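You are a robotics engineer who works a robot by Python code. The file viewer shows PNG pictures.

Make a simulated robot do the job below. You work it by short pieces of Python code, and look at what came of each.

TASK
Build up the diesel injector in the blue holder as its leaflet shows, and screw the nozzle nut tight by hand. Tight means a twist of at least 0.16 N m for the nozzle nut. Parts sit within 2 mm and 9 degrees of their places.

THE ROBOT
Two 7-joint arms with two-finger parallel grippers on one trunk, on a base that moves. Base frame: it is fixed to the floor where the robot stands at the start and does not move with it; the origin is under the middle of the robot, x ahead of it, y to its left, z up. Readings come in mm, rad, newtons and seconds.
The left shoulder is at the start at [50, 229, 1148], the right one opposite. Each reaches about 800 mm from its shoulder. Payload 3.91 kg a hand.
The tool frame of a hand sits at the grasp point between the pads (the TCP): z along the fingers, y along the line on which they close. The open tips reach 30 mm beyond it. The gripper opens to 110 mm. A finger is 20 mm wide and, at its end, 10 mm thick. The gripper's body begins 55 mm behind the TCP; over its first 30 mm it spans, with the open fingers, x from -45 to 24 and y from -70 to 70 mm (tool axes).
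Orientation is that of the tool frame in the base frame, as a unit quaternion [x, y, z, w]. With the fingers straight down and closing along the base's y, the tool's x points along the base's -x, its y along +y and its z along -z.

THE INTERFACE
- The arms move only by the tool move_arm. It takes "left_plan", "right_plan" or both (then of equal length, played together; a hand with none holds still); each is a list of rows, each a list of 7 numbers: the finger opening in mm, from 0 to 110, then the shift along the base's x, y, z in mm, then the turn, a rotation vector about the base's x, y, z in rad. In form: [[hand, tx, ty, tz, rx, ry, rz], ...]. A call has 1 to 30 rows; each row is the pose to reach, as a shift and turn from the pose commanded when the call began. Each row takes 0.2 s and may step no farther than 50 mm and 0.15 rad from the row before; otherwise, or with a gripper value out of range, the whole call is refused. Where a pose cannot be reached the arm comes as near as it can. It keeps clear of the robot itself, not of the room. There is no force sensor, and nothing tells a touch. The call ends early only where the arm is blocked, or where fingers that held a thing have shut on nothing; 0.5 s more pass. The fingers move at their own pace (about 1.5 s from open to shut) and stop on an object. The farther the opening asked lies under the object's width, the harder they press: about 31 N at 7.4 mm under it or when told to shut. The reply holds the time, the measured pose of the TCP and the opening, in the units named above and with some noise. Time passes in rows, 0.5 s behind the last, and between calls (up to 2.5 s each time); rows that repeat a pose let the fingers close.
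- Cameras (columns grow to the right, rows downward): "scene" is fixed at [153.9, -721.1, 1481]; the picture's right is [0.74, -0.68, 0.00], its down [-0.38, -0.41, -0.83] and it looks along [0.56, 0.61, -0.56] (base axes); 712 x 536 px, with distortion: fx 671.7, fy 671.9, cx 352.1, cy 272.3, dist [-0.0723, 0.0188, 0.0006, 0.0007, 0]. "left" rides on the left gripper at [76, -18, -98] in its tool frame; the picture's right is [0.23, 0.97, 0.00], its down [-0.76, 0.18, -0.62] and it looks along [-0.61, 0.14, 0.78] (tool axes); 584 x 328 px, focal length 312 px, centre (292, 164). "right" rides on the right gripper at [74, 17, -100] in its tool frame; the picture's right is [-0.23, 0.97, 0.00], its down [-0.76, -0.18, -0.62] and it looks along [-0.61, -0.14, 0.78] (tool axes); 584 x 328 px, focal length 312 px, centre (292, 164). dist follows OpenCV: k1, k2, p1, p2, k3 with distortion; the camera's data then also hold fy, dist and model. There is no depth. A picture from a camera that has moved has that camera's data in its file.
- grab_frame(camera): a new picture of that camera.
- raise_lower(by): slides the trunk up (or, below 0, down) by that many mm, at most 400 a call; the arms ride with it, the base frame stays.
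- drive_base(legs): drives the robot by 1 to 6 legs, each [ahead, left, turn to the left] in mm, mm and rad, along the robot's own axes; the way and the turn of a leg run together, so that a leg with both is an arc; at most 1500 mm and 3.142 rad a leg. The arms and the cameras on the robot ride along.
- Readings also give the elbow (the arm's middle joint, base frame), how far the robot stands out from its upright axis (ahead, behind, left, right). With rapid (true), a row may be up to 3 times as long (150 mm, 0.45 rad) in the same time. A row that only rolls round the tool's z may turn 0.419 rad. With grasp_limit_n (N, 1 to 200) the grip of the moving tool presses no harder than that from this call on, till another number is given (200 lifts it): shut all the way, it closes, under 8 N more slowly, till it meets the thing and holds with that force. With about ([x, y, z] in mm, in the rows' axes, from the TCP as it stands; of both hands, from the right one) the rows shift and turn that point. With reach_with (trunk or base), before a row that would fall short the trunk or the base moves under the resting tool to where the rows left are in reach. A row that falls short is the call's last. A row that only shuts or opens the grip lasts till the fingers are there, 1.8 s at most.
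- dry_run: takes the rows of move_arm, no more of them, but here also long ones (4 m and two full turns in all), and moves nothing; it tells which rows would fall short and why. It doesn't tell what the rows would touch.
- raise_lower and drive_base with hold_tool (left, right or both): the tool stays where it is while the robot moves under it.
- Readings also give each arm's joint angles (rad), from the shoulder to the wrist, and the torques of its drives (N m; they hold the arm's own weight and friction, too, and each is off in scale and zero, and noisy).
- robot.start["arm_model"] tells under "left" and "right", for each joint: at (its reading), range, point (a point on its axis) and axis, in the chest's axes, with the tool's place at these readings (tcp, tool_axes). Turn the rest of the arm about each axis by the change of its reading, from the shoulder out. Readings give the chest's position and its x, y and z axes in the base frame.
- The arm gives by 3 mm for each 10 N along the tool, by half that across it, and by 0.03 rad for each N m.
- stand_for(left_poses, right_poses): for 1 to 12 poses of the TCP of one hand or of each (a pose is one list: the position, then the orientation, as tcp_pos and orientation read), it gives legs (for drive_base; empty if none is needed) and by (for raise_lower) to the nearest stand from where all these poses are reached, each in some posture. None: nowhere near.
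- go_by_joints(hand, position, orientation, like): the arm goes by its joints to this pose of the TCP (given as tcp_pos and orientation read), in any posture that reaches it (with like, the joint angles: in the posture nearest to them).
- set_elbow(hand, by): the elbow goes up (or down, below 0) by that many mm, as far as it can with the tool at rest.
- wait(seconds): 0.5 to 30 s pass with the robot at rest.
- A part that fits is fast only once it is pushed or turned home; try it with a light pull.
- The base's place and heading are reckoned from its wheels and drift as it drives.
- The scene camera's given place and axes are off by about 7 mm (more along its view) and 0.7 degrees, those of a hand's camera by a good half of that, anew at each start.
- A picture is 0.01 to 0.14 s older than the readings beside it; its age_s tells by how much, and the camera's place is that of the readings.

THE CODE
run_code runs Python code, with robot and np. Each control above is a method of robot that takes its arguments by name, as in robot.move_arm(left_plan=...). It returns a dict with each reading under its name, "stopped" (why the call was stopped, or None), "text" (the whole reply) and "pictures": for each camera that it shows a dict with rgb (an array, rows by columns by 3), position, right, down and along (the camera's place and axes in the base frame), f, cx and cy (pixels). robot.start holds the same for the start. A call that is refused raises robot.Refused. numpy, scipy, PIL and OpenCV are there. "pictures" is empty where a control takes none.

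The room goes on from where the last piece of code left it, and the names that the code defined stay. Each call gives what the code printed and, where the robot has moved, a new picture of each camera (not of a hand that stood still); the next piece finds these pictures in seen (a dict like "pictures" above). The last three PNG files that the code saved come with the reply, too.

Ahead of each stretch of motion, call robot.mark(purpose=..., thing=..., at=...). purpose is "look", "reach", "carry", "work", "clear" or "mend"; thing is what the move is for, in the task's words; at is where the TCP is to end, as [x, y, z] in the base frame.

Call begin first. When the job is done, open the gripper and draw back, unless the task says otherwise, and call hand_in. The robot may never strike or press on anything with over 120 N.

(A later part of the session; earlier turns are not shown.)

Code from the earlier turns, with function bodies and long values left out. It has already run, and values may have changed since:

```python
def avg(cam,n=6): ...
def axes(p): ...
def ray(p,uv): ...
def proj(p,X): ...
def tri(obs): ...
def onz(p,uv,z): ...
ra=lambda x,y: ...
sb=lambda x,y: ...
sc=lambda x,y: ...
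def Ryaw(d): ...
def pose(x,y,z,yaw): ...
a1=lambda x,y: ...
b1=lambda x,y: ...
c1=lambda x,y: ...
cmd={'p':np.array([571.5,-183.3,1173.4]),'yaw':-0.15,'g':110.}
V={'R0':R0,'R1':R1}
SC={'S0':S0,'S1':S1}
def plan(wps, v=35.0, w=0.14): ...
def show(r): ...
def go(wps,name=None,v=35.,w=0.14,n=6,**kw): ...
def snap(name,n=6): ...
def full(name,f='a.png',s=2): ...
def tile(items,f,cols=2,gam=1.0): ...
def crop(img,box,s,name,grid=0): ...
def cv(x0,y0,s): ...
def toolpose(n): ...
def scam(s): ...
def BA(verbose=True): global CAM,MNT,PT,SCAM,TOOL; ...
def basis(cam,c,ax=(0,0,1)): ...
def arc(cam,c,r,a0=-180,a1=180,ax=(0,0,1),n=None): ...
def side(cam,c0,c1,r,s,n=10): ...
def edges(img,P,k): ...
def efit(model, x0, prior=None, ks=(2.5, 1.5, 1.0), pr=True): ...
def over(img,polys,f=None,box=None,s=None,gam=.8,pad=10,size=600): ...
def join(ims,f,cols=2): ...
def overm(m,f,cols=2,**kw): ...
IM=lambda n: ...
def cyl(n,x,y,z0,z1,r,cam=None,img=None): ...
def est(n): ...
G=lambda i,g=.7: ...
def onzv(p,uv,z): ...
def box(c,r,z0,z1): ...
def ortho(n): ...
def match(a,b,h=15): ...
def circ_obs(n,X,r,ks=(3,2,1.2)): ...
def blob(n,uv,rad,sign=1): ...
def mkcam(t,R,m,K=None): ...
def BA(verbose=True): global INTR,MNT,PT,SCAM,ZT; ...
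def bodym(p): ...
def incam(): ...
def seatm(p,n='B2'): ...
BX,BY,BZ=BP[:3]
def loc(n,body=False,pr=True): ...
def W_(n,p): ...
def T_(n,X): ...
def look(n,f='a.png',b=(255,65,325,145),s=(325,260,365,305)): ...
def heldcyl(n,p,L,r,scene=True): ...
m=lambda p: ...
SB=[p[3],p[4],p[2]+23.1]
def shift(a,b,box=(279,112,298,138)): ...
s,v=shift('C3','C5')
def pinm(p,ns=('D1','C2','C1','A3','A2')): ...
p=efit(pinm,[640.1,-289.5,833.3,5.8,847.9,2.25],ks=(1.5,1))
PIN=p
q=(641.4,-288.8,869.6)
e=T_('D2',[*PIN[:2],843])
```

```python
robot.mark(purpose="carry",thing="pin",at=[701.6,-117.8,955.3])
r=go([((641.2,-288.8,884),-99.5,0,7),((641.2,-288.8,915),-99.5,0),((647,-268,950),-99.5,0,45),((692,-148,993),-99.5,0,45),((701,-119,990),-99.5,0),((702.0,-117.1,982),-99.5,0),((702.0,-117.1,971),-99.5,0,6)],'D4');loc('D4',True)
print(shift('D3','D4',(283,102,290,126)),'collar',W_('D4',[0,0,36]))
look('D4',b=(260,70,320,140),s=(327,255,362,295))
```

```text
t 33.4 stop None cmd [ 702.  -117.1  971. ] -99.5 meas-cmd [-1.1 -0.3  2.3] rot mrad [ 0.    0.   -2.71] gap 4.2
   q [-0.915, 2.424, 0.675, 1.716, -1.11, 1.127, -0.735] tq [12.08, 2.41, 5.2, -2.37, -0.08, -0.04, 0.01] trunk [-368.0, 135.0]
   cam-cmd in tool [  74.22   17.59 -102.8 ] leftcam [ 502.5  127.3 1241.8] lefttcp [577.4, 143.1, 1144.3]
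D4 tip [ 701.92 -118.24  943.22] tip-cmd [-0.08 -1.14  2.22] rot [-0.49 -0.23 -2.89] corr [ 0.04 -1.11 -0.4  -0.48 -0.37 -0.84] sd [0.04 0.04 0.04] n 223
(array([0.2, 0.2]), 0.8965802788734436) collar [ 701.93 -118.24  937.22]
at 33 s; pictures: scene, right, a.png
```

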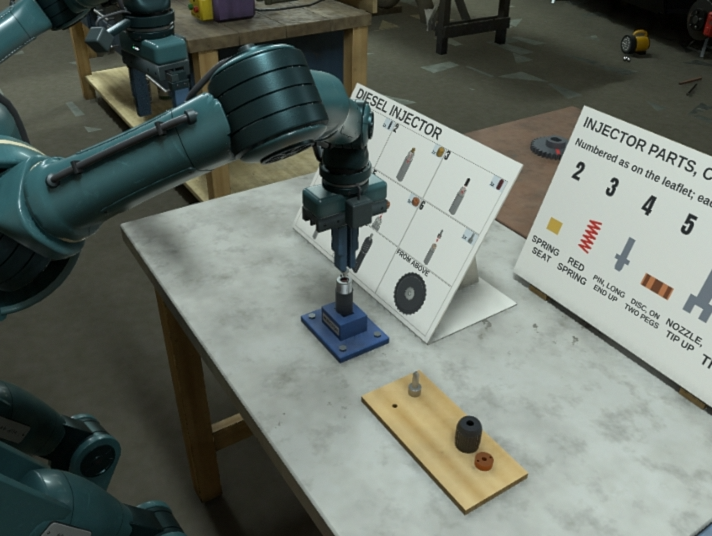

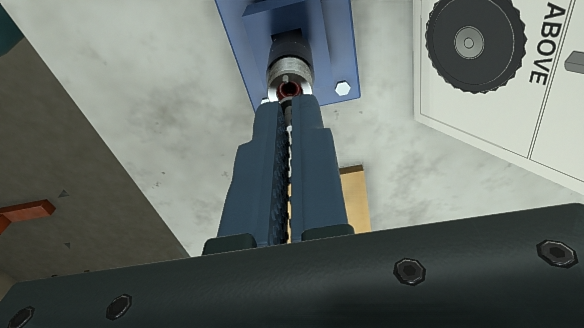

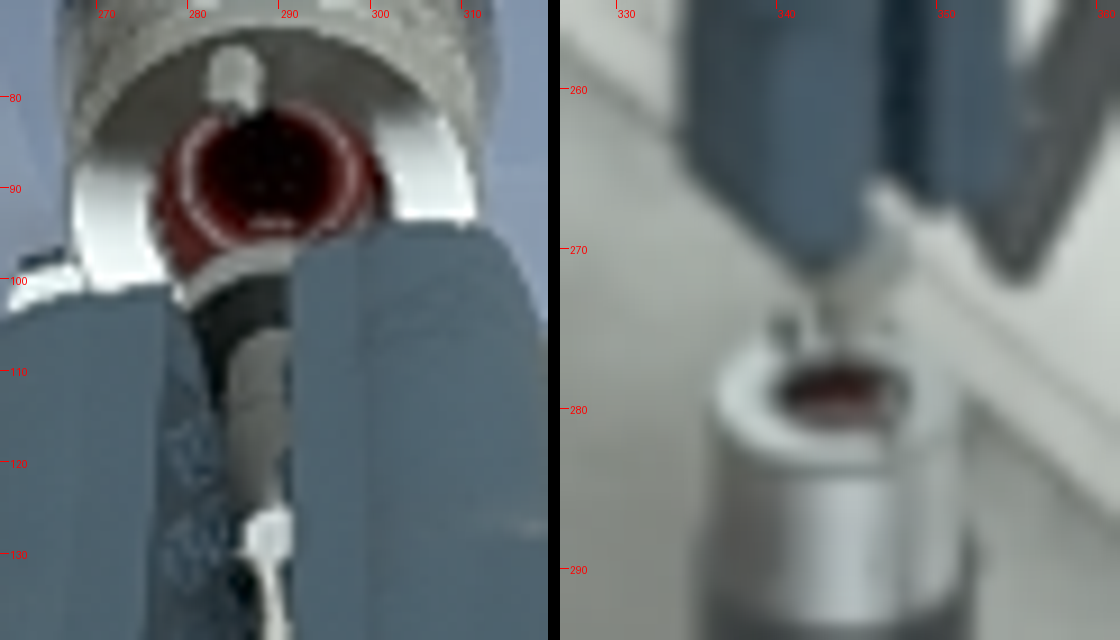

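```python
ci=incam()
def pinh(n): return lambda p:[(IM(n),arc(ci,(p[0],p[1],36),6.05,-65,0,(0,0,1))),(IM(n),arc(ci,(p[0],p[1],36),2.6,-70,0,(0,0,1)))]
p=efit(pinh('D4'),[0,0],prior=[1,.3],ks=(1.5,1));overm(pinh('D4')(p)+[(IM('D4'),arc(ci,(0,0,21.9),1.5))],'b.png');PH=[p[0],p[1],36]
r=go([((701.8,-116.9,959.3),-99.5,0,4)],'D5');loc('D5',True);print('collar top',W_('D5',PH),shift('D4','D5',(283,102,290,126)))
look('D5',b=(260,70,320,140),s=(327,255,362,295))
```

```text
fit [-0.08 -0.15] sd [0.07 0.11] mad px 0.3
t 34.5 stop None cmd [ 701.8 -116.9  959.3] -99.5 meas-cmd [-0.3  0.2  1.1] rot mrad [-2.82  0.23 -2.71] gap 4.2
   q [-0.937, 2.429, 0.665, 1.719, -1.124, 1.096, -0.726] tq [11.24, 3.05, 5.31, -2.95, 0.1, 0.06, -0.03] trunk [-368.0, 135.0]
   cam-cmd in tool [  73.83   17.66 -101.1 ] leftcam [ 502.5  127.3 1241.8] lefttcp [577.4, 143.1, 1144.3]
D5 tip [ 701.41 -117.82  930.55] tip-cmd [-0.39 -0.92  1.25] rot [-0.77 -1.48 -2.84] corr [-0.72 -0.82  0.16  0.65 -0.    0.05] sd [0.04 0.04 0.04] n 193
collar top [ 701.27 -117.88  924.55] (array([ 0.2, -0.2]), 0.977842390537262)
at 34 s; pictures: scene, right, b.png, a.png
```

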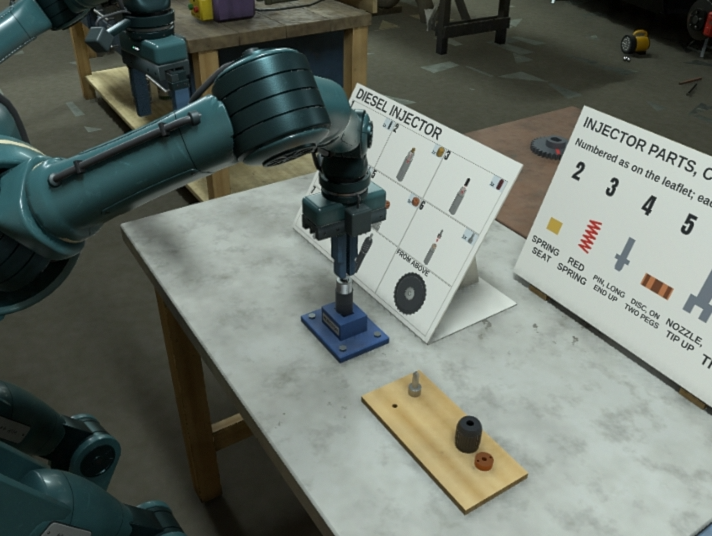

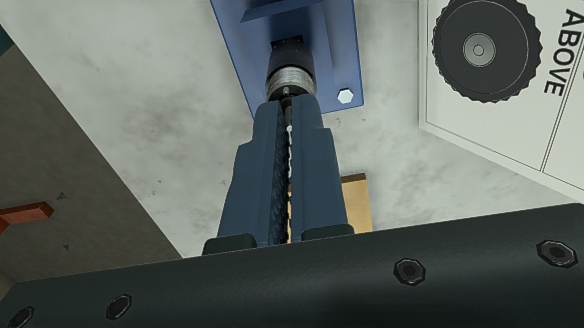

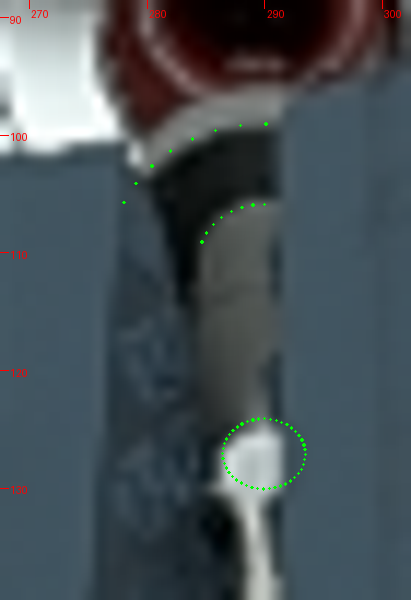

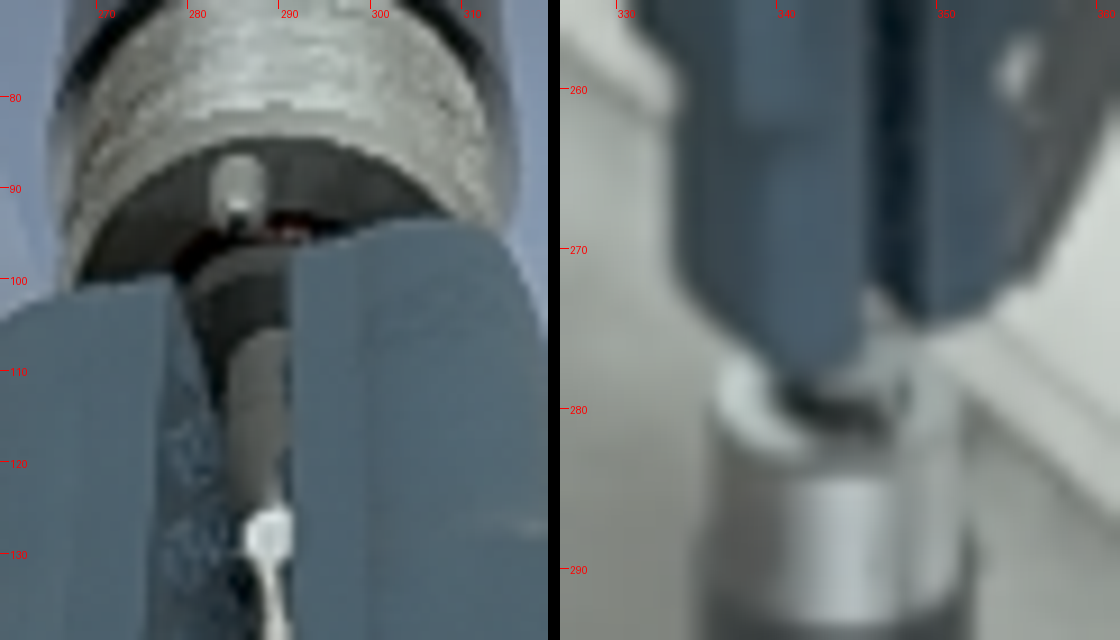

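```python
r=go([((702.1,-116.85,953.8),-99.5,0,2)],'D6');loc('D6',True);s,v=shift('D4','D6',(284,107,290,130));X=W_('D6',PH);print('collar top',X,s,v)
look('D6','b.png',b=(260,70,320,140),s=(327,255,362,295))
if abs(s).max()<.7 and X[2]<920:
    robot.mark(purpose="clear",thing="pin",at=[702.1,-116.9,953.8])
    r=go([(cmd['p'],-99.5,24)],'D7');loc('D7',True);look('D7')
```

```text
t 35.2 stop None cmd [ 702.1  -116.85  953.8 ] -99.5 meas-cmd [-1.9  -1.45  0.9 ] rot mrad [-2.82  0.23 -5.53] gap 4.2
   q [-0.948, 2.433, 0.661, 1.719, -1.131, 1.084, -0.723] tq [10.48, 3.04, 4.49, -2.38, -0.06, -0.18, 0.03] trunk [-368.0, 135.0]
   cam-cmd in tool [  73.68   17.68 -101.5 ] leftcam [ 502.4  127.3 1241.9] lefttcp [577.4, 143.1, 1144.4]
D6 tip [ 701.56 -117.84  925.14] tip-cmd [-0.54 -0.99  1.34] rot [-1.02 -0.37 -2.83] corr [-0.04 -0.19  0.05  0.34 -0.26  1.9 ] sd [0.04 0.04 0.04] n 178
collar top [ 701.41 -117.9   919.14] [0. 0.] 0.9743465781211853
t 36.0 stop None cmd [ 702.1  -116.85  953.8 ] -99.5 meas-cmd [-1.   -0.15 -1.4 ] rot mrad [0.   0.   0.11] gap 24.1
   q [-0.949, 2.433, 0.66, 1.721, -1.133, 1.08, -0.723] tq [12.13, 2.87, 5.09, -2.57, 0.0, 0.02, -0.01] trunk [-368.0, 135.0]
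   cam-cmd in tool [ 73.79  17.16 -99.1 ] leftcam [ 502.5  127.3 1241.8] lefttcp [577.5, 143.1, 1144.3]
D7 tip [ 701.38 -117.84  923.81] tip-cmd [-0.72 -0.99  0.01] rot [-1.49 -0.91 -2.68] corr [-0.27 -0.74  1.05 -0.91 -1.44 -0.99] sd [0.05 0.05 0.05] n 117
at 36 s; pictures: scene, right, b.png, a.png
```

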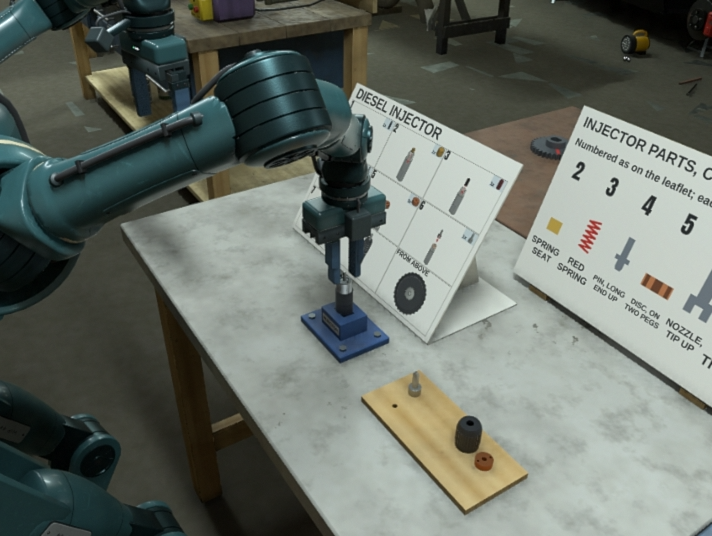

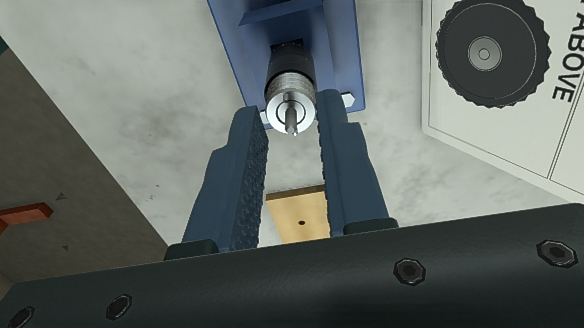

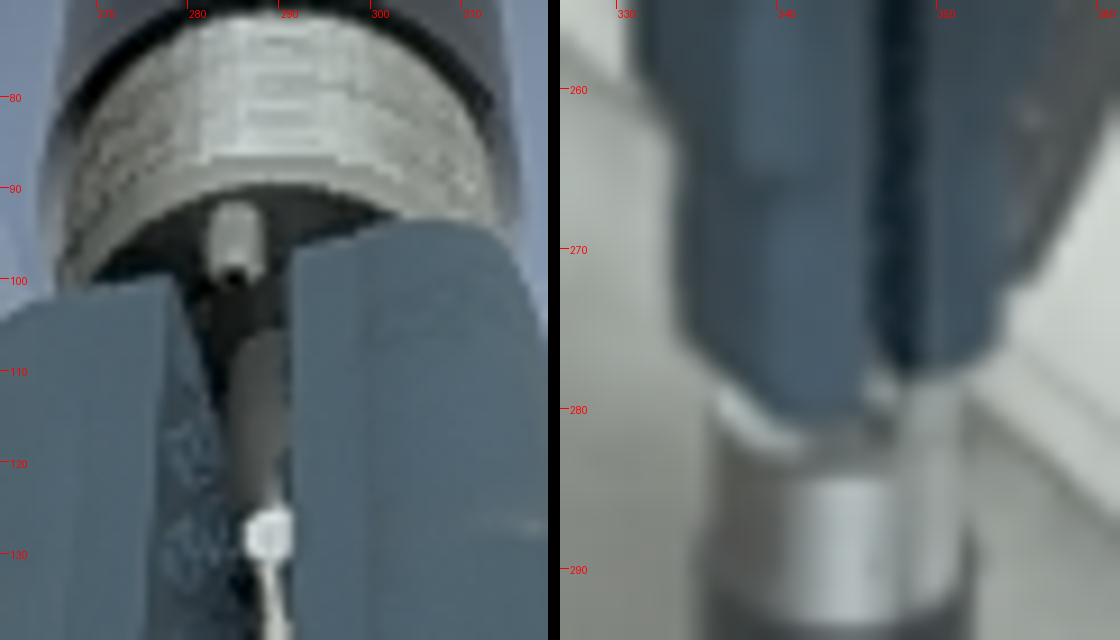

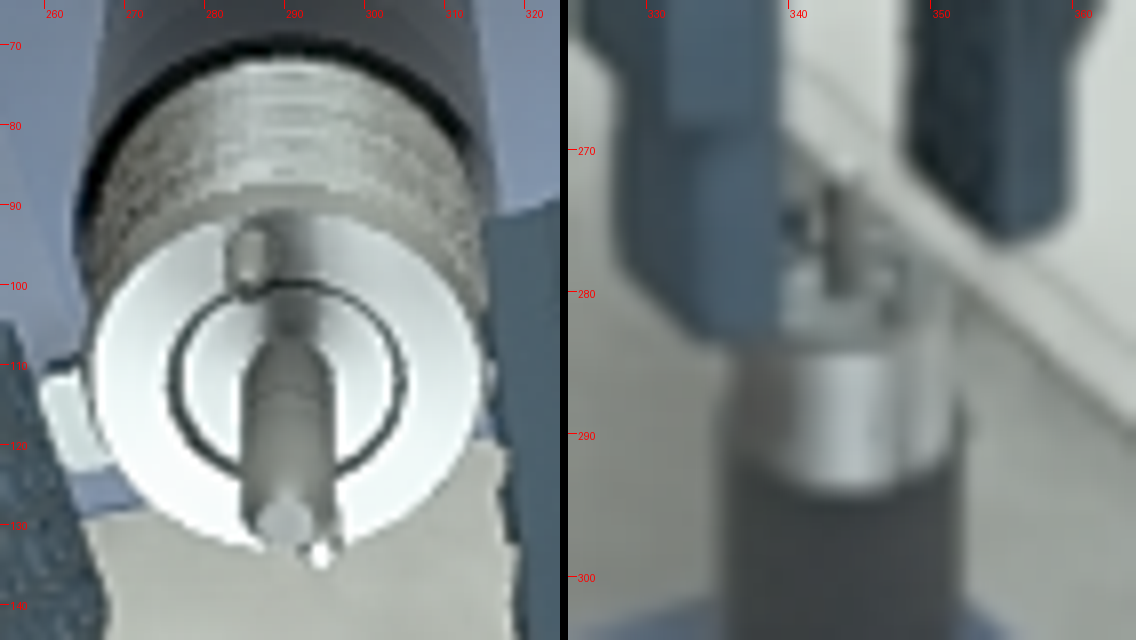

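```python
c=CAM['D7'];i=IM('D7')
m=lambda p:[(i,arc(c,(p[0],p[1],p[2]),5.9,30,140)),(i,arc(c,(p[0],p[1],p[2]),5.9,-140,-30)),(i,arc(c,(p[0],p[1],p[2]),2.6,-70,70)),(i,arc(c,(p[3],p[4],p[2]+14.1),1.5,-110,110))]
print('pin',efit(m,[BX,BY,919.6,BX,BY],prior=[.3,.2,2,1,1],ks=(1.,1,.8)))
V['tmp']={'rgb':SC['D7']['rgb']};print(onz(SCAM,blob('tmp',(469.6,422.7),6,-1),868.3),onz(SCAM,blob('tmp',(484,458.5),4,-1),839.4))
robot.mark(purpose="reach",thing="disc",at=[651.4,-432.6,862.7])
r=go([((702.1,-117,980),-99.5,36,26),((696,-145,985),-99.5,36),((658,-395,940),-95,36,45),((652.5,-430,918),-95,36,45),((652,-432.5,900),-95,36),((652,-432.3,880),-95,36,10)],'E1');loc('E1')
crop(G(V['E1']['rgb']),(240,50,340,150),10,'a.png',10)
```

```text
fit [ 702.17 -116.43  922.05  701.98 -116.74] sd [0.11 0.25 0.5  0.13 0.29] mad px 0.1
pin [ 702.17 -116.43  922.05  701.98 -116.74]
[ 660.86 -398.03  868.3 ] [ 651.28 -432.55  839.4 ]
t 39.3 stop None cmd [ 652.  -432.3  880. ] -95 meas-cmd [ 0.7 -0.8  2. ] rot mrad [-1.47 -1.35  0.98] gap 36.3
   q [-0.99, 1.97, 0.407, 1.223, -1.112, 1.091, -1.679] tq [8.47, 6.22, 4.87, -2.49, 0.01, 0.01, 0.04] trunk [-368.0, 135.0]
   cam-cmd in tool [  73.57   18.26 -102.1 ] leftcam [ 502.5  127.3 1241.9] lefttcp [577.4, 143.1, 1144.3]
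E1 tip [ 652.59 -432.12  852.09] tip-cmd [0.59 0.18 2.09] rot [-1.46 -0.28 -1.04] corr [-0.4   0.94 -0.04  0.2   0.71 -0.26] sd [0.06 0.04 0.03] n 84
at 39 s; pictures: scene, right, a.png
```

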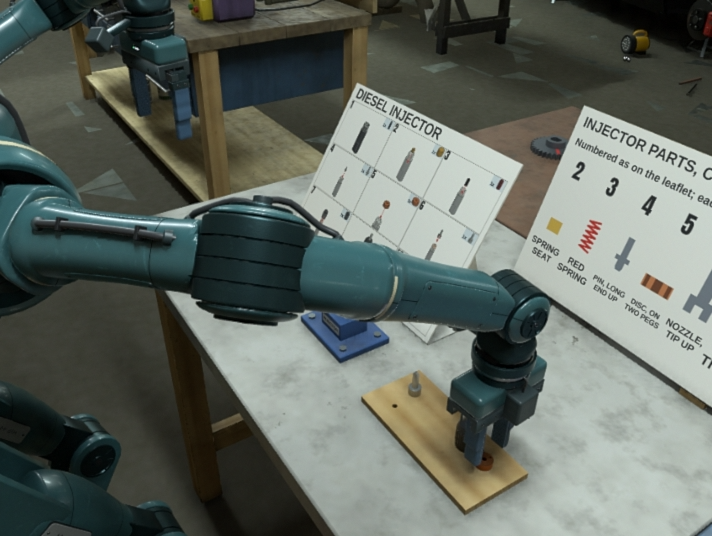

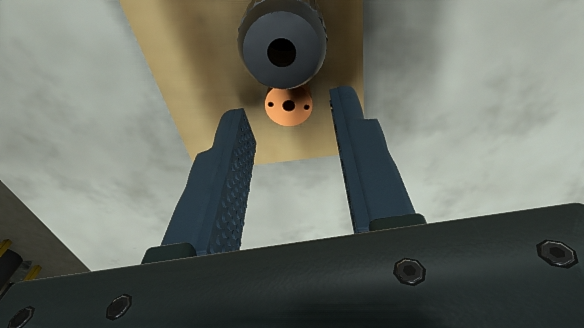

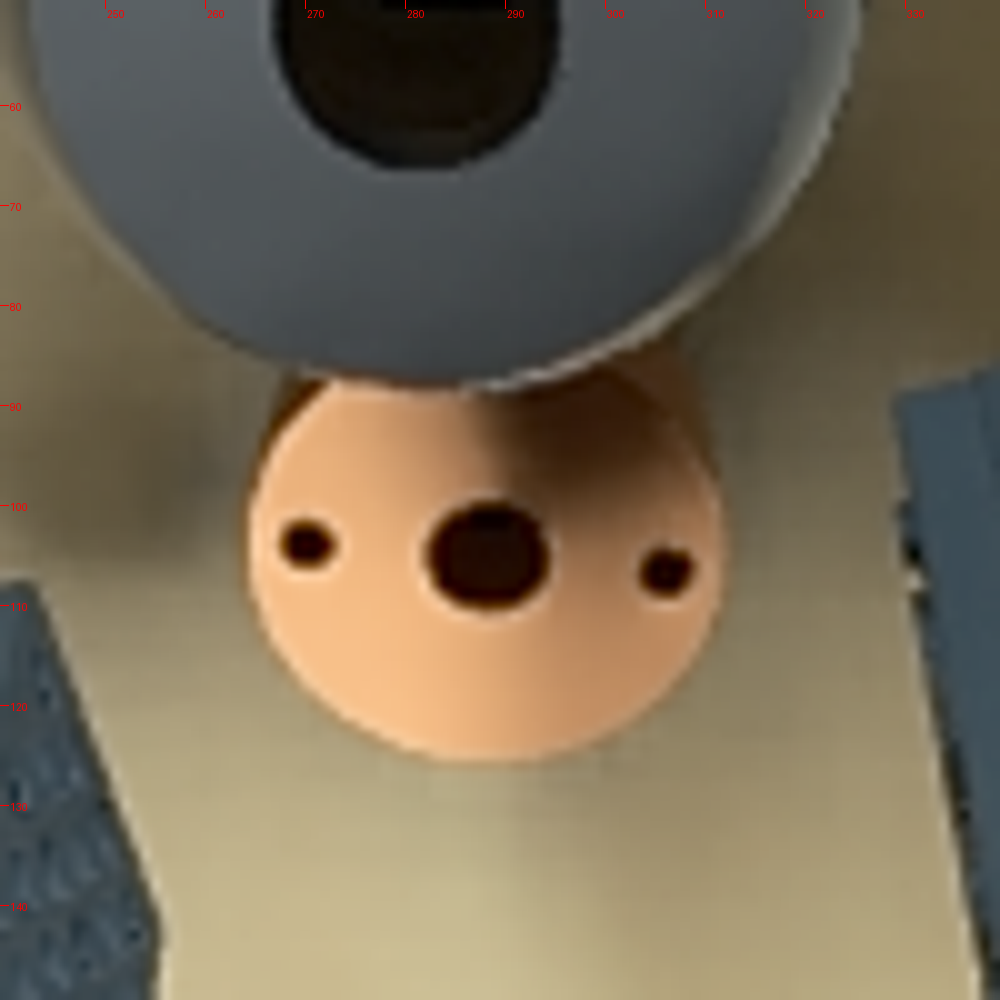

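```python
def discm(p,ns):
    x,y,z,a,ro,rc,rh,R=p;o=[];d=R*np.array([np.cos(np.radians(a)),np.sin(np.radians(a)),0]);C=np.array([x,y,z])
    for n in ns:
        c=CAM[n];i=IM(n);o+=[(i,arc(c,C,ro,60,300)),(i,arc(c,C,rc,n=24)),(i,arc(c,C+d,rh,n=14)),(i,arc(c,C-d,rh,n=14))]
    return o
DP=efit(lambda p:discm(p,('E1','A2','A3')),[651.4,-432.6,839.4,-23,11.5,3,1.5,8.75],ks=(1.5,1,1))
DP1=efit(lambda p:discm(np.r_[p[:2],DP[2],p[2:]],('E1',)),np.delete(DP,2),ks=(1.5,1,1))
e=DP1[:2]-W_('E1',[0,0,30])[:2];print(e)
q=(*(cmd['p'][:2]+e),862.0)
r=go([(q,-95,36,6)],'E2');loc('E2');e=T_('E2',[*DP1[:2],DP[2]]);print('disc in hand',e)
if abs(e[:2]).max()<1.2:
    r=go([(q,-95,0)],'E3',grasp_limit_n=14);loc('E3');look('E3',b=(245,75,335,165),s=(460,435,505,480))
```

```text
fit [ 651.27 -432.84  839.07  -23.27   11.43    2.99    1.33    8.7 ] sd [0.02 0.04 0.05 0.16 0.02 0.02 0.02 0.02] mad px 0.1
fit [ 651.31 -432.83  -23.33   11.48    3.01    1.36    8.68] sd [0.02 0.02 0.21 0.03 0.02 0.02 0.03] mad px 0.1
[-1.28 -0.71]
t 40.6 stop None cmd [ 650.72 -433.01  862.  ] -95 meas-cmd [ 0.08 -0.49  0.9 ] rot mrad [-1.47 -1.35  0.98] gap 36.3
   q [-1.037, 2.005, 0.356, 1.201, -1.04, 1.018, -1.71] tq [9.06, 6.4, 4.6, -3.16, 0.09, -0.05, 0.02] trunk [-368.0, 135.0]
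   cam-cmd in tool [  73.18   19.48 -100.9 ] leftcam [ 502.4  127.2 1241.8] lefttcp [577.3, 143.0, 1144.3]
E2 tip [ 650.85 -433.69  833.24] tip-cmd [ 0.14 -0.68  1.24] rot [-1.45  0.28 -1.52] corr [-1.34  0.35  0.21  0.86  0.85 -1.34] sd [0.08 0.05 0.04] n 46
disc in hand [ 0.89  0.37 24.17]
t 41.8 stop None cmd [ 650.72 -433.01  862.  ] -95 meas-cmd [ 0.38 -0.39  0.8 ] rot mrad [-1.47 -1.35  0.98] gap 22.5
   q [-1.038, 2.005, 0.358, 1.201, -1.04, 1.018, -1.71] tq [9.22, 6.24, 4.43, -2.92, 0.03, 0.0, -0.04] trunk [-368.0, 135.0]
   cam-cmd in tool [  73.21   19.78 -100.9 ] leftcam [ 502.5  127.3 1241.8] lefttcp [577.5, 143.1, 1144.3]
E3 tip [ 651.24 -433.54  833.03] tip-cmd [ 0.52 -0.53  1.03] rot [-2.13  0.04 -0.9 ] corr [-1.27  0.5   0.03  0.37  0.62 -0.79] sd [0.07 0.04 0.04] n 53
at 42 s; pictures: scene, right, a.png
```

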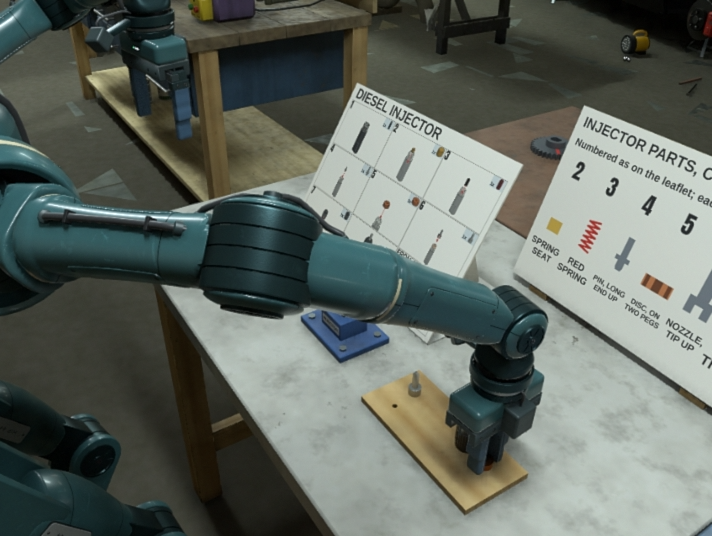

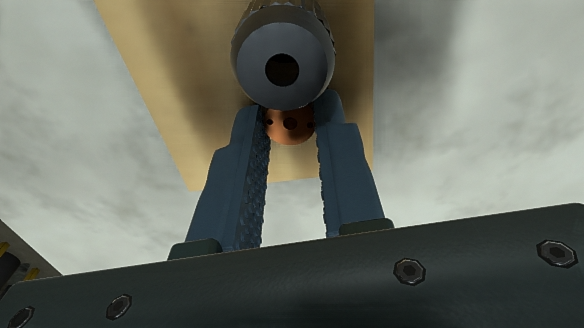

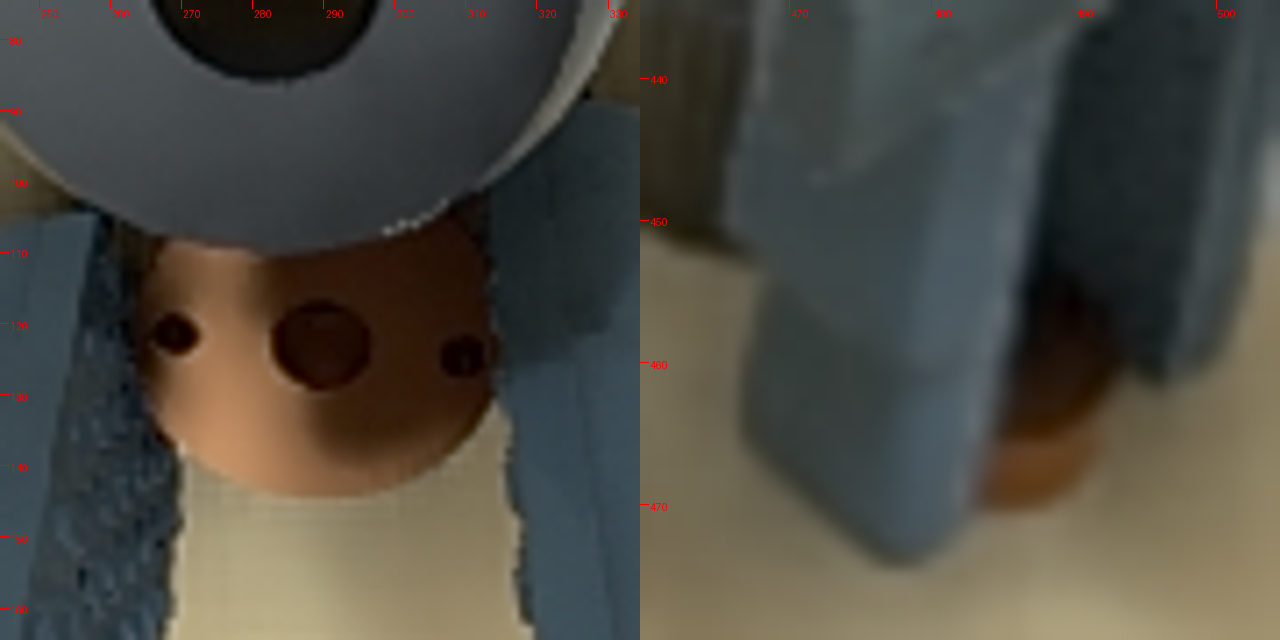

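```python
robot.mark(purpose="carry",thing="disc",at=[701,-117.9,953])
r=go([((650.7,-433,912),-95,0,25),((655,-405,945),-103,0,45),((694,-150,1003),-163,0,45),((701,-119,1002),-171.3,0),((701.3,-117.2,990),-171.3,0,8)],'E4');loc('E4',True)
look('E4',b=(250,50,330,150),s=(322,240,367,300))
```

```text
t 45.5 stop None cmd [ 701.3 -117.2  990. ] -171.3 meas-cmd [-0.1  0.   0.9] rot mrad [ 2.15 -1.84  2.31] gap 22.5
   q [-0.855, 2.442, 0.648, 1.712, -1.058, 1.143, 0.489] tq [11.82, 2.47, 4.9, -2.64, -0.07, -0.08, 0.01] trunk [-368.0, 135.0]
   cam-cmd in tool [  74.89   16.32 -101.5 ] leftcam [ 502.5  127.2 1241.9] lefttcp [577.4, 143.0, 1144.4]
E4 tip [ 701.91 -118.04  960.57] tip-cmd [ 0.61 -0.84  0.57] rot [-0.96 -1.55  1.99] corr [ 0.11 -1.11 -0.68 -0.72 -0.71 -0.27] sd [0.06 0.05 0.05] n 184
at 45 s; pictures: scene, right, a.png
```

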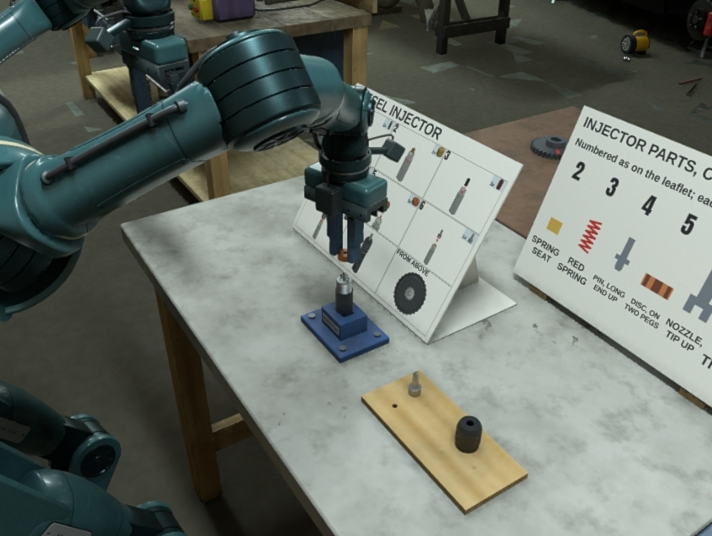

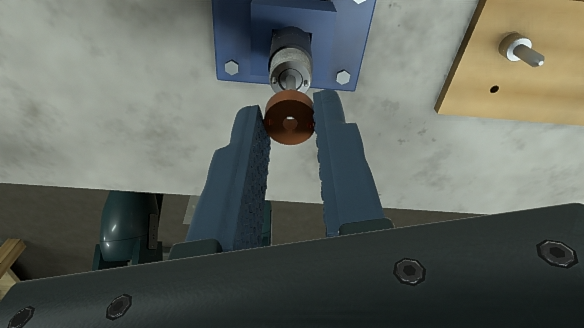

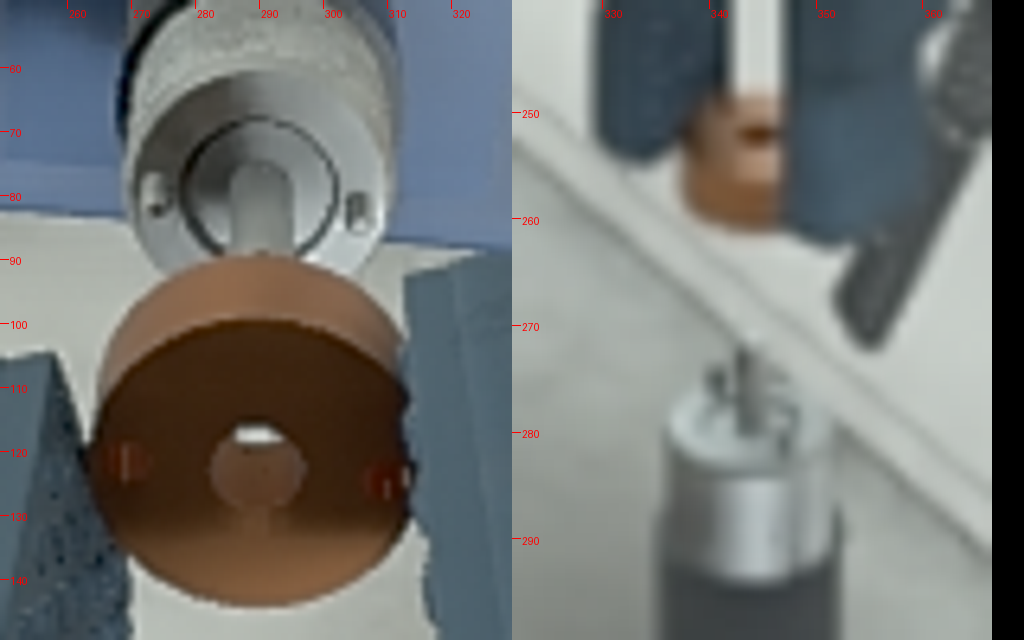

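```python
V['E4']['rgb']=avg('right',20)['rgb'];SC['E4']=avg('scene',12)
ci=incam()
def disch(p,n,full=True):
    x,y,z,a,h=p;C=np.array([x,y,z]);d=8.7*np.array([np.cos(np.radians(a)),np.sin(np.radians(a)),0]);i=IM(n)
    o=[(i,arc(ci,C,11.48,125,235)),(i,arc(ci,C,3.0,n=24)),(i,arc(ci,C+d,1.36,n=14)),(i,arc(ci,C-d,1.36,n=14))]
    if full:o+=[(i,arc(ci,C,11.48,-60,60)),(i,arc(ci,C+[0,0,h],11.48,-60,60))]
    return o
print(T_('E3',[*DP1[:2],DP[2]]))
p3=efit(lambda p:disch(p,'E3',False),[.7,0,23.96,108.3,9],prior=[1,1,.01,3,.3],ks=(1.5,1))
DH=efit(lambda p:disch(p,'E4'),[.7,0,23.96,108.3,9],prior=[1,1,.01,3,.3],ks=(1.5,1))
def disc_world(n):
    C=W_(n,[DH[0],DH[1],DH[2]+9]);d=TOOL[n][1]@[np.cos(np.radians(DH[3])),np.sin(np.radians(DH[3])),0];return C,np.degrees(np.arctan2(d[1],d[0]))%180
print('disc bottom',disc_world('E4'))
# pegs
def pegm(p):
    x,y,a,R,r=p;o=[];d=R*np.array([np.cos(np.radians(a)),np.sin(np.radians(a)),0]);C=np.array([x,y,BZ])
    for n,ss in (('E4',(1,-1)),('B5',(1,-1)),('C6',(1,-1)),('D4',(1,)),('D5',(1,)),('C4',(1,)),('B2',(1,))):
        for s in ss:
            o+=[(IM(n),side(CAM[n],C+s*d+[0,0,.3],C+s*d+[0,0,3.2],r,k,5)) for k in (1,-1)]+[(IM(n),arc(CAM[n],C+s*d,r,-70,70,n=6))]
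    return o
PG=efit(pegm,[BX,BY,80.4,8.7,1.2],ks=(1.2,1,.8));overm(pegm(PG)+disch(DH,'E4'),'a.png',4,size=420,pad=6)
def pinb(p):
    x,y,z,x2,y2,rc,rs=p;o=[]
    for n in ('D7','E4'):
        c=CAM[n];i=IM(n);o+=[(i,arc(c,(x,y,z),rc,30,130)),(i,arc(c,(x,y,z),rc,-130,-30)),(i,arc(c,(x,y,z),rs,-70,70))]+[(i,side(c,(x,y,z),(x2,y2,z+11),rs,k)) for k in (1,-1)]
    return o
pp=efit(pinb,[BX,BY,919.8,BX,BY,5.9,2.6],ks=(.8,.7,.7));overm(pinb(pp),'b.png')
c=CAM['E4'];print('body in E4',efit(lambda p:[(IM('E4'),arc(c,(p[0],p[1],BZ),p[2],-110,110))],[BX,BY,11],ks=(1,.8)))
C,_=disc_world('E4');m=lambda p:[(SC['E4']['rgb'],side(SCAM,C+p[0]*SCAM['right'],C+p[0]*SCAM['right']+[0,0,9],11.5,-1)),(SC['E4']['rgb'],arc(SCAM,C+p[0]*SCAM['right']+[0,0,p[1]],11.5,-85,10))]
efit(m,[0,0],ks=(1,.8))
```

```text
[ 0.7   0.01 23.96]
fit [  0.72  -0.03  23.96 108.38   9.  ] sd [0.03 0.03 0.01 0.31 0.3 ] mad px 0.12
fit [  0.7    0.04  23.96 107.65   8.9 ] sd [0.04 0.03 0.01 0.46 0.11] mad px 0.19
disc bottom (array([ 702.61, -117.97,  957.61]), np.float64(81.16394022764224))
fit [ 701.56 -117.68   80.32    8.81    1.23] sd [0.02 0.02 0.1  0.02 0.02] mad px 0.15
fit [ 701.56 -117.86  919.22  701.53 -118.01    6.06    2.69] sd [0.03 0.03 0.08 0.07 0.05 0.02 0.02] mad px 0.11
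fit [ 701.41 -117.65   11.  ] sd [0.07 0.03 0.04] mad px 0.1
body in E4 [ 701.41 -117.65   11.  ]
fit [0.96 0.73] sd [0.11 0.14] mad px 0.08
at 45 s; pictures: a.png, b.png
```

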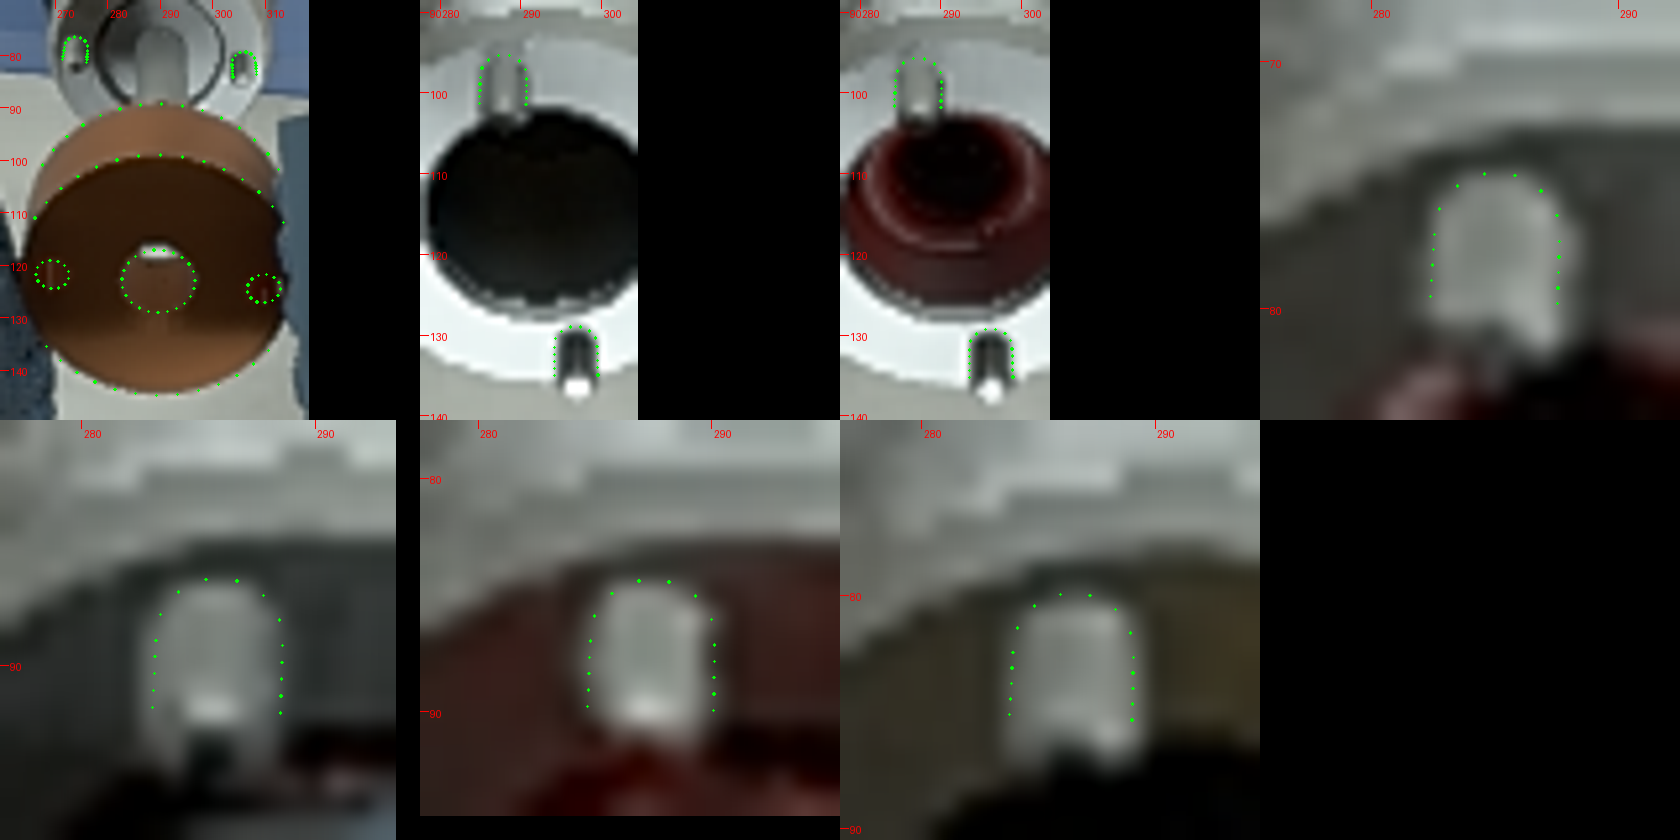

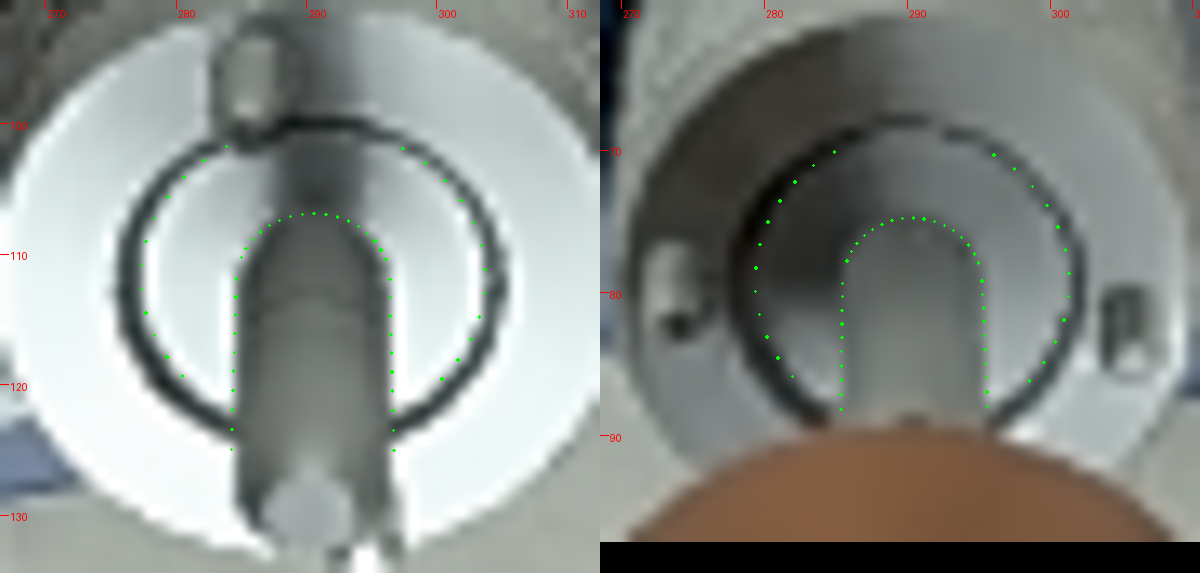

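```python
C=W_('E4',DH[:3]);print(proj(SCAM,C))
im1=over(SC['E4']['rgb'],[arc(SCAM,C,11.5),arc(SCAM,C,3,n=10),arc(SCAM,C-[0,0,9],11.5,-90,90),arc(SCAM,(BX,BY,BZ),11),arc(SCAM,(BX,BY,933.3),1.5,n=6)],pad=4,size=800)
r=go([((700.3,-117.0,968),-171.6,0,7)],'E5',n=10);loc('E5',True);print(disc_world('E5'))
C=W_('E5',DH[:3])
im2=over(SC['E5']['rgb'],[arc(SCAM,C,11.5),arc(SCAM,C,3,n=10),arc(SCAM,C-[0,0,9],11.5,-90,90),arc(SCAM,(BX,BY,BZ),11)],pad=4,size=800);join([im1,im2],'b.png')
look('E5',b=(250,50,330,150),s=(322,250,367,300))
```

```text
[344.62 252.46]
t 46.6 stop None cmd [ 700.3 -117.   968. ] -171.6 meas-cmd [-1.1 -0.7  0.5] rot mrad [ 0.15 -2.   -2.42] gap 22.5
   q [-0.89, 2.449, 0.627, 1.728, -1.082, 1.087, 0.515] tq [12.08, 2.15, 5.05, -2.52, -0.12, -0.07, 0.02] trunk [-368.0, 135.0]
   cam-cmd in tool [  73.63   16.84 -101.  ] leftcam [ 502.6  127.2 1241.8] lefttcp [577.5, 143.0, 1144.3]
E5 tip [ 699.95 -117.08  938.68] tip-cmd [-0.35 -0.08  0.68] rot [-0.26 -0.76 -1.47] corr [ 0.14  0.14 -0.02  0.45  1.41  0.27] sd [0.05 0.05 0.05] n 176
(array([ 700.65, -117.01,  935.72]), np.float64(80.66538051482902))
at 47 s; pictures: scene, right, b.png, a.png
```

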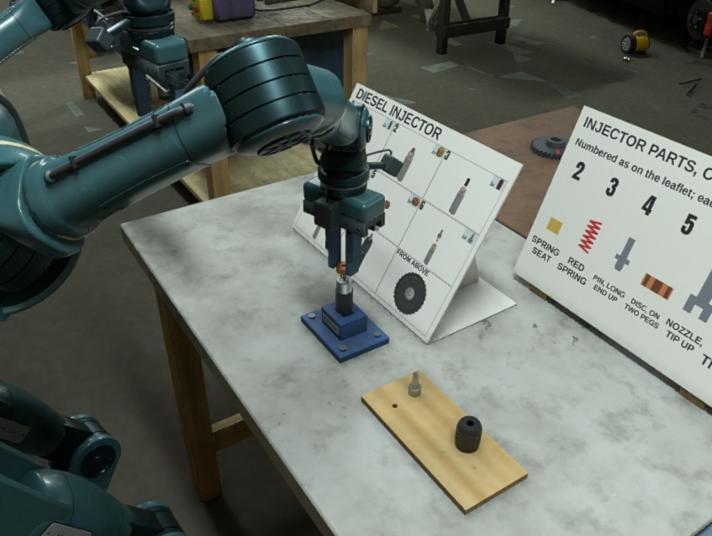

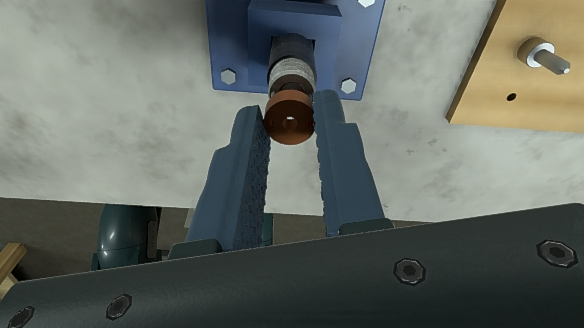

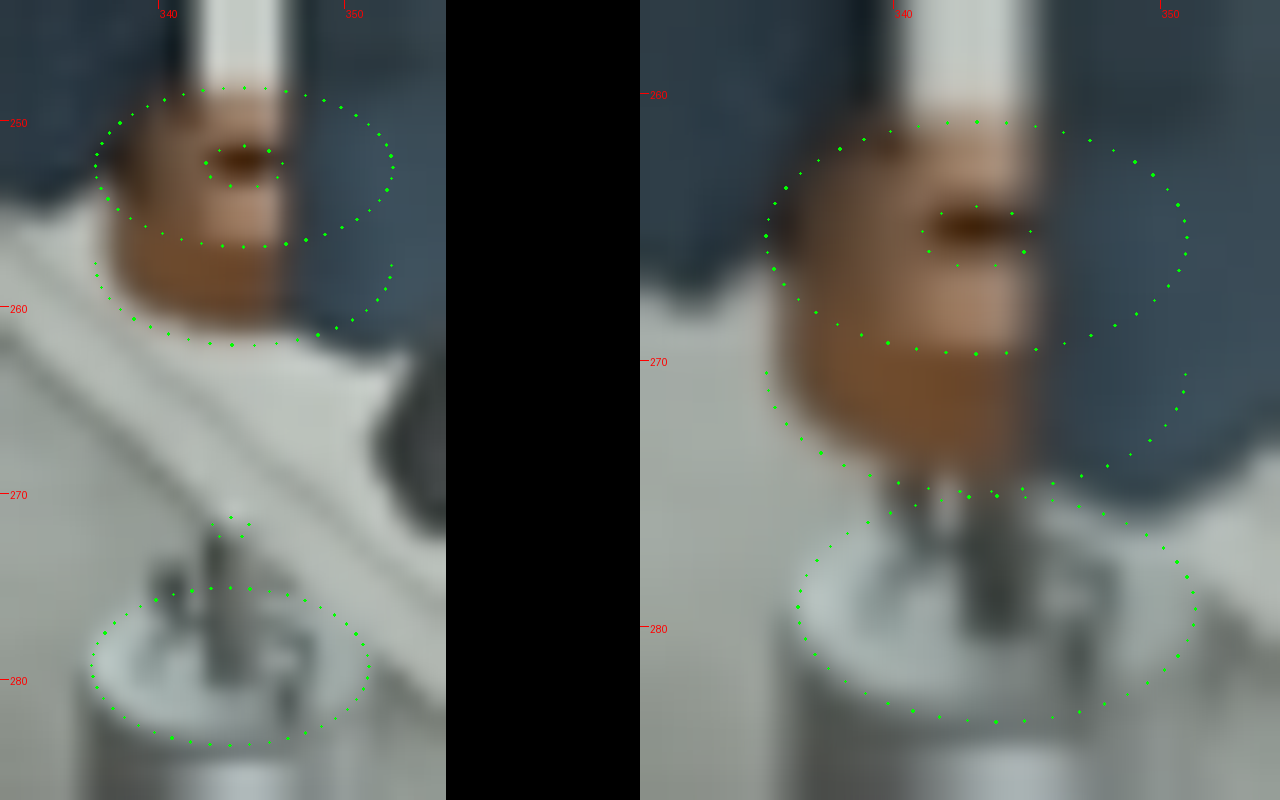

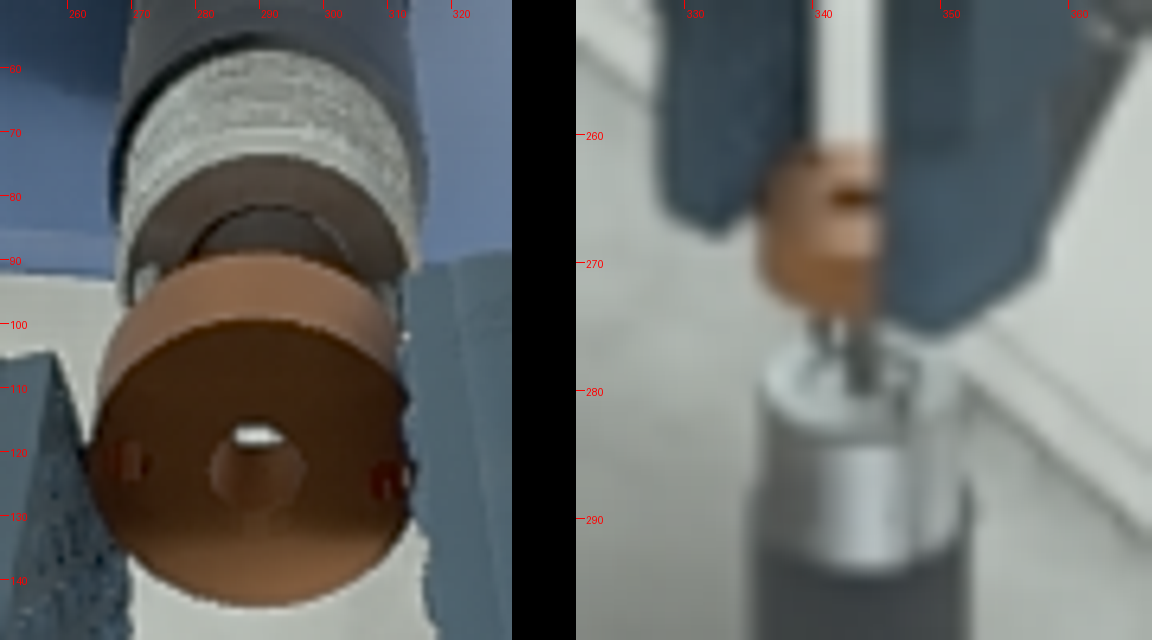

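```python
r=go([((701.25,-117.4,967),-171.6,0),((701.25,-117.4,958.6),-171.6,0,2.2)],'E6',n=10);loc('E6',True);print(disc_world('E6'))
efit(lambda p:disch(p,'E6'),DH,prior=[1,1,.01,3,.3],ks=(1.5,1))
look('E6',b=(250,60,330,150),s=(322,255,367,300))
```

```text
t 47.9 stop None cmd [ 701.25 -117.4   958.6 ] -171.6 meas-cmd [-1.25  0.2   1.3 ] rot mrad [ 0.15 -2.   -2.42] gap 22.5
   q [-0.909, 2.452, 0.62, 1.724, -1.091, 1.065, 0.515] tq [11.52, 3.07, 5.12, -2.59, -0.06, -0.12, 0.04] trunk [-368.0, 135.0]
   cam-cmd in tool [  72.54   17.69 -102.8 ] leftcam [ 502.6  127.2 1241.8] lefttcp [577.5, 143.1, 1144.3]
E6 tip [ 701.08 -118.19  929.24] tip-cmd [-0.17 -0.79  0.64] rot [ 0.3  -1.78 -1.92] corr [ 0.94 -0.36 -1.49  0.16  0.32 -0.63] sd [0.04 0.05 0.04] n 163
(array([ 701.78, -118.13,  926.28]), np.float64(80.64008528704315))
fit [  0.7    0.01  23.96 108.51   9.19] sd [0.03 0.03 0.01 0.47 0.11] mad px 0.2
at 48 s; pictures: scene, right, a.png
```

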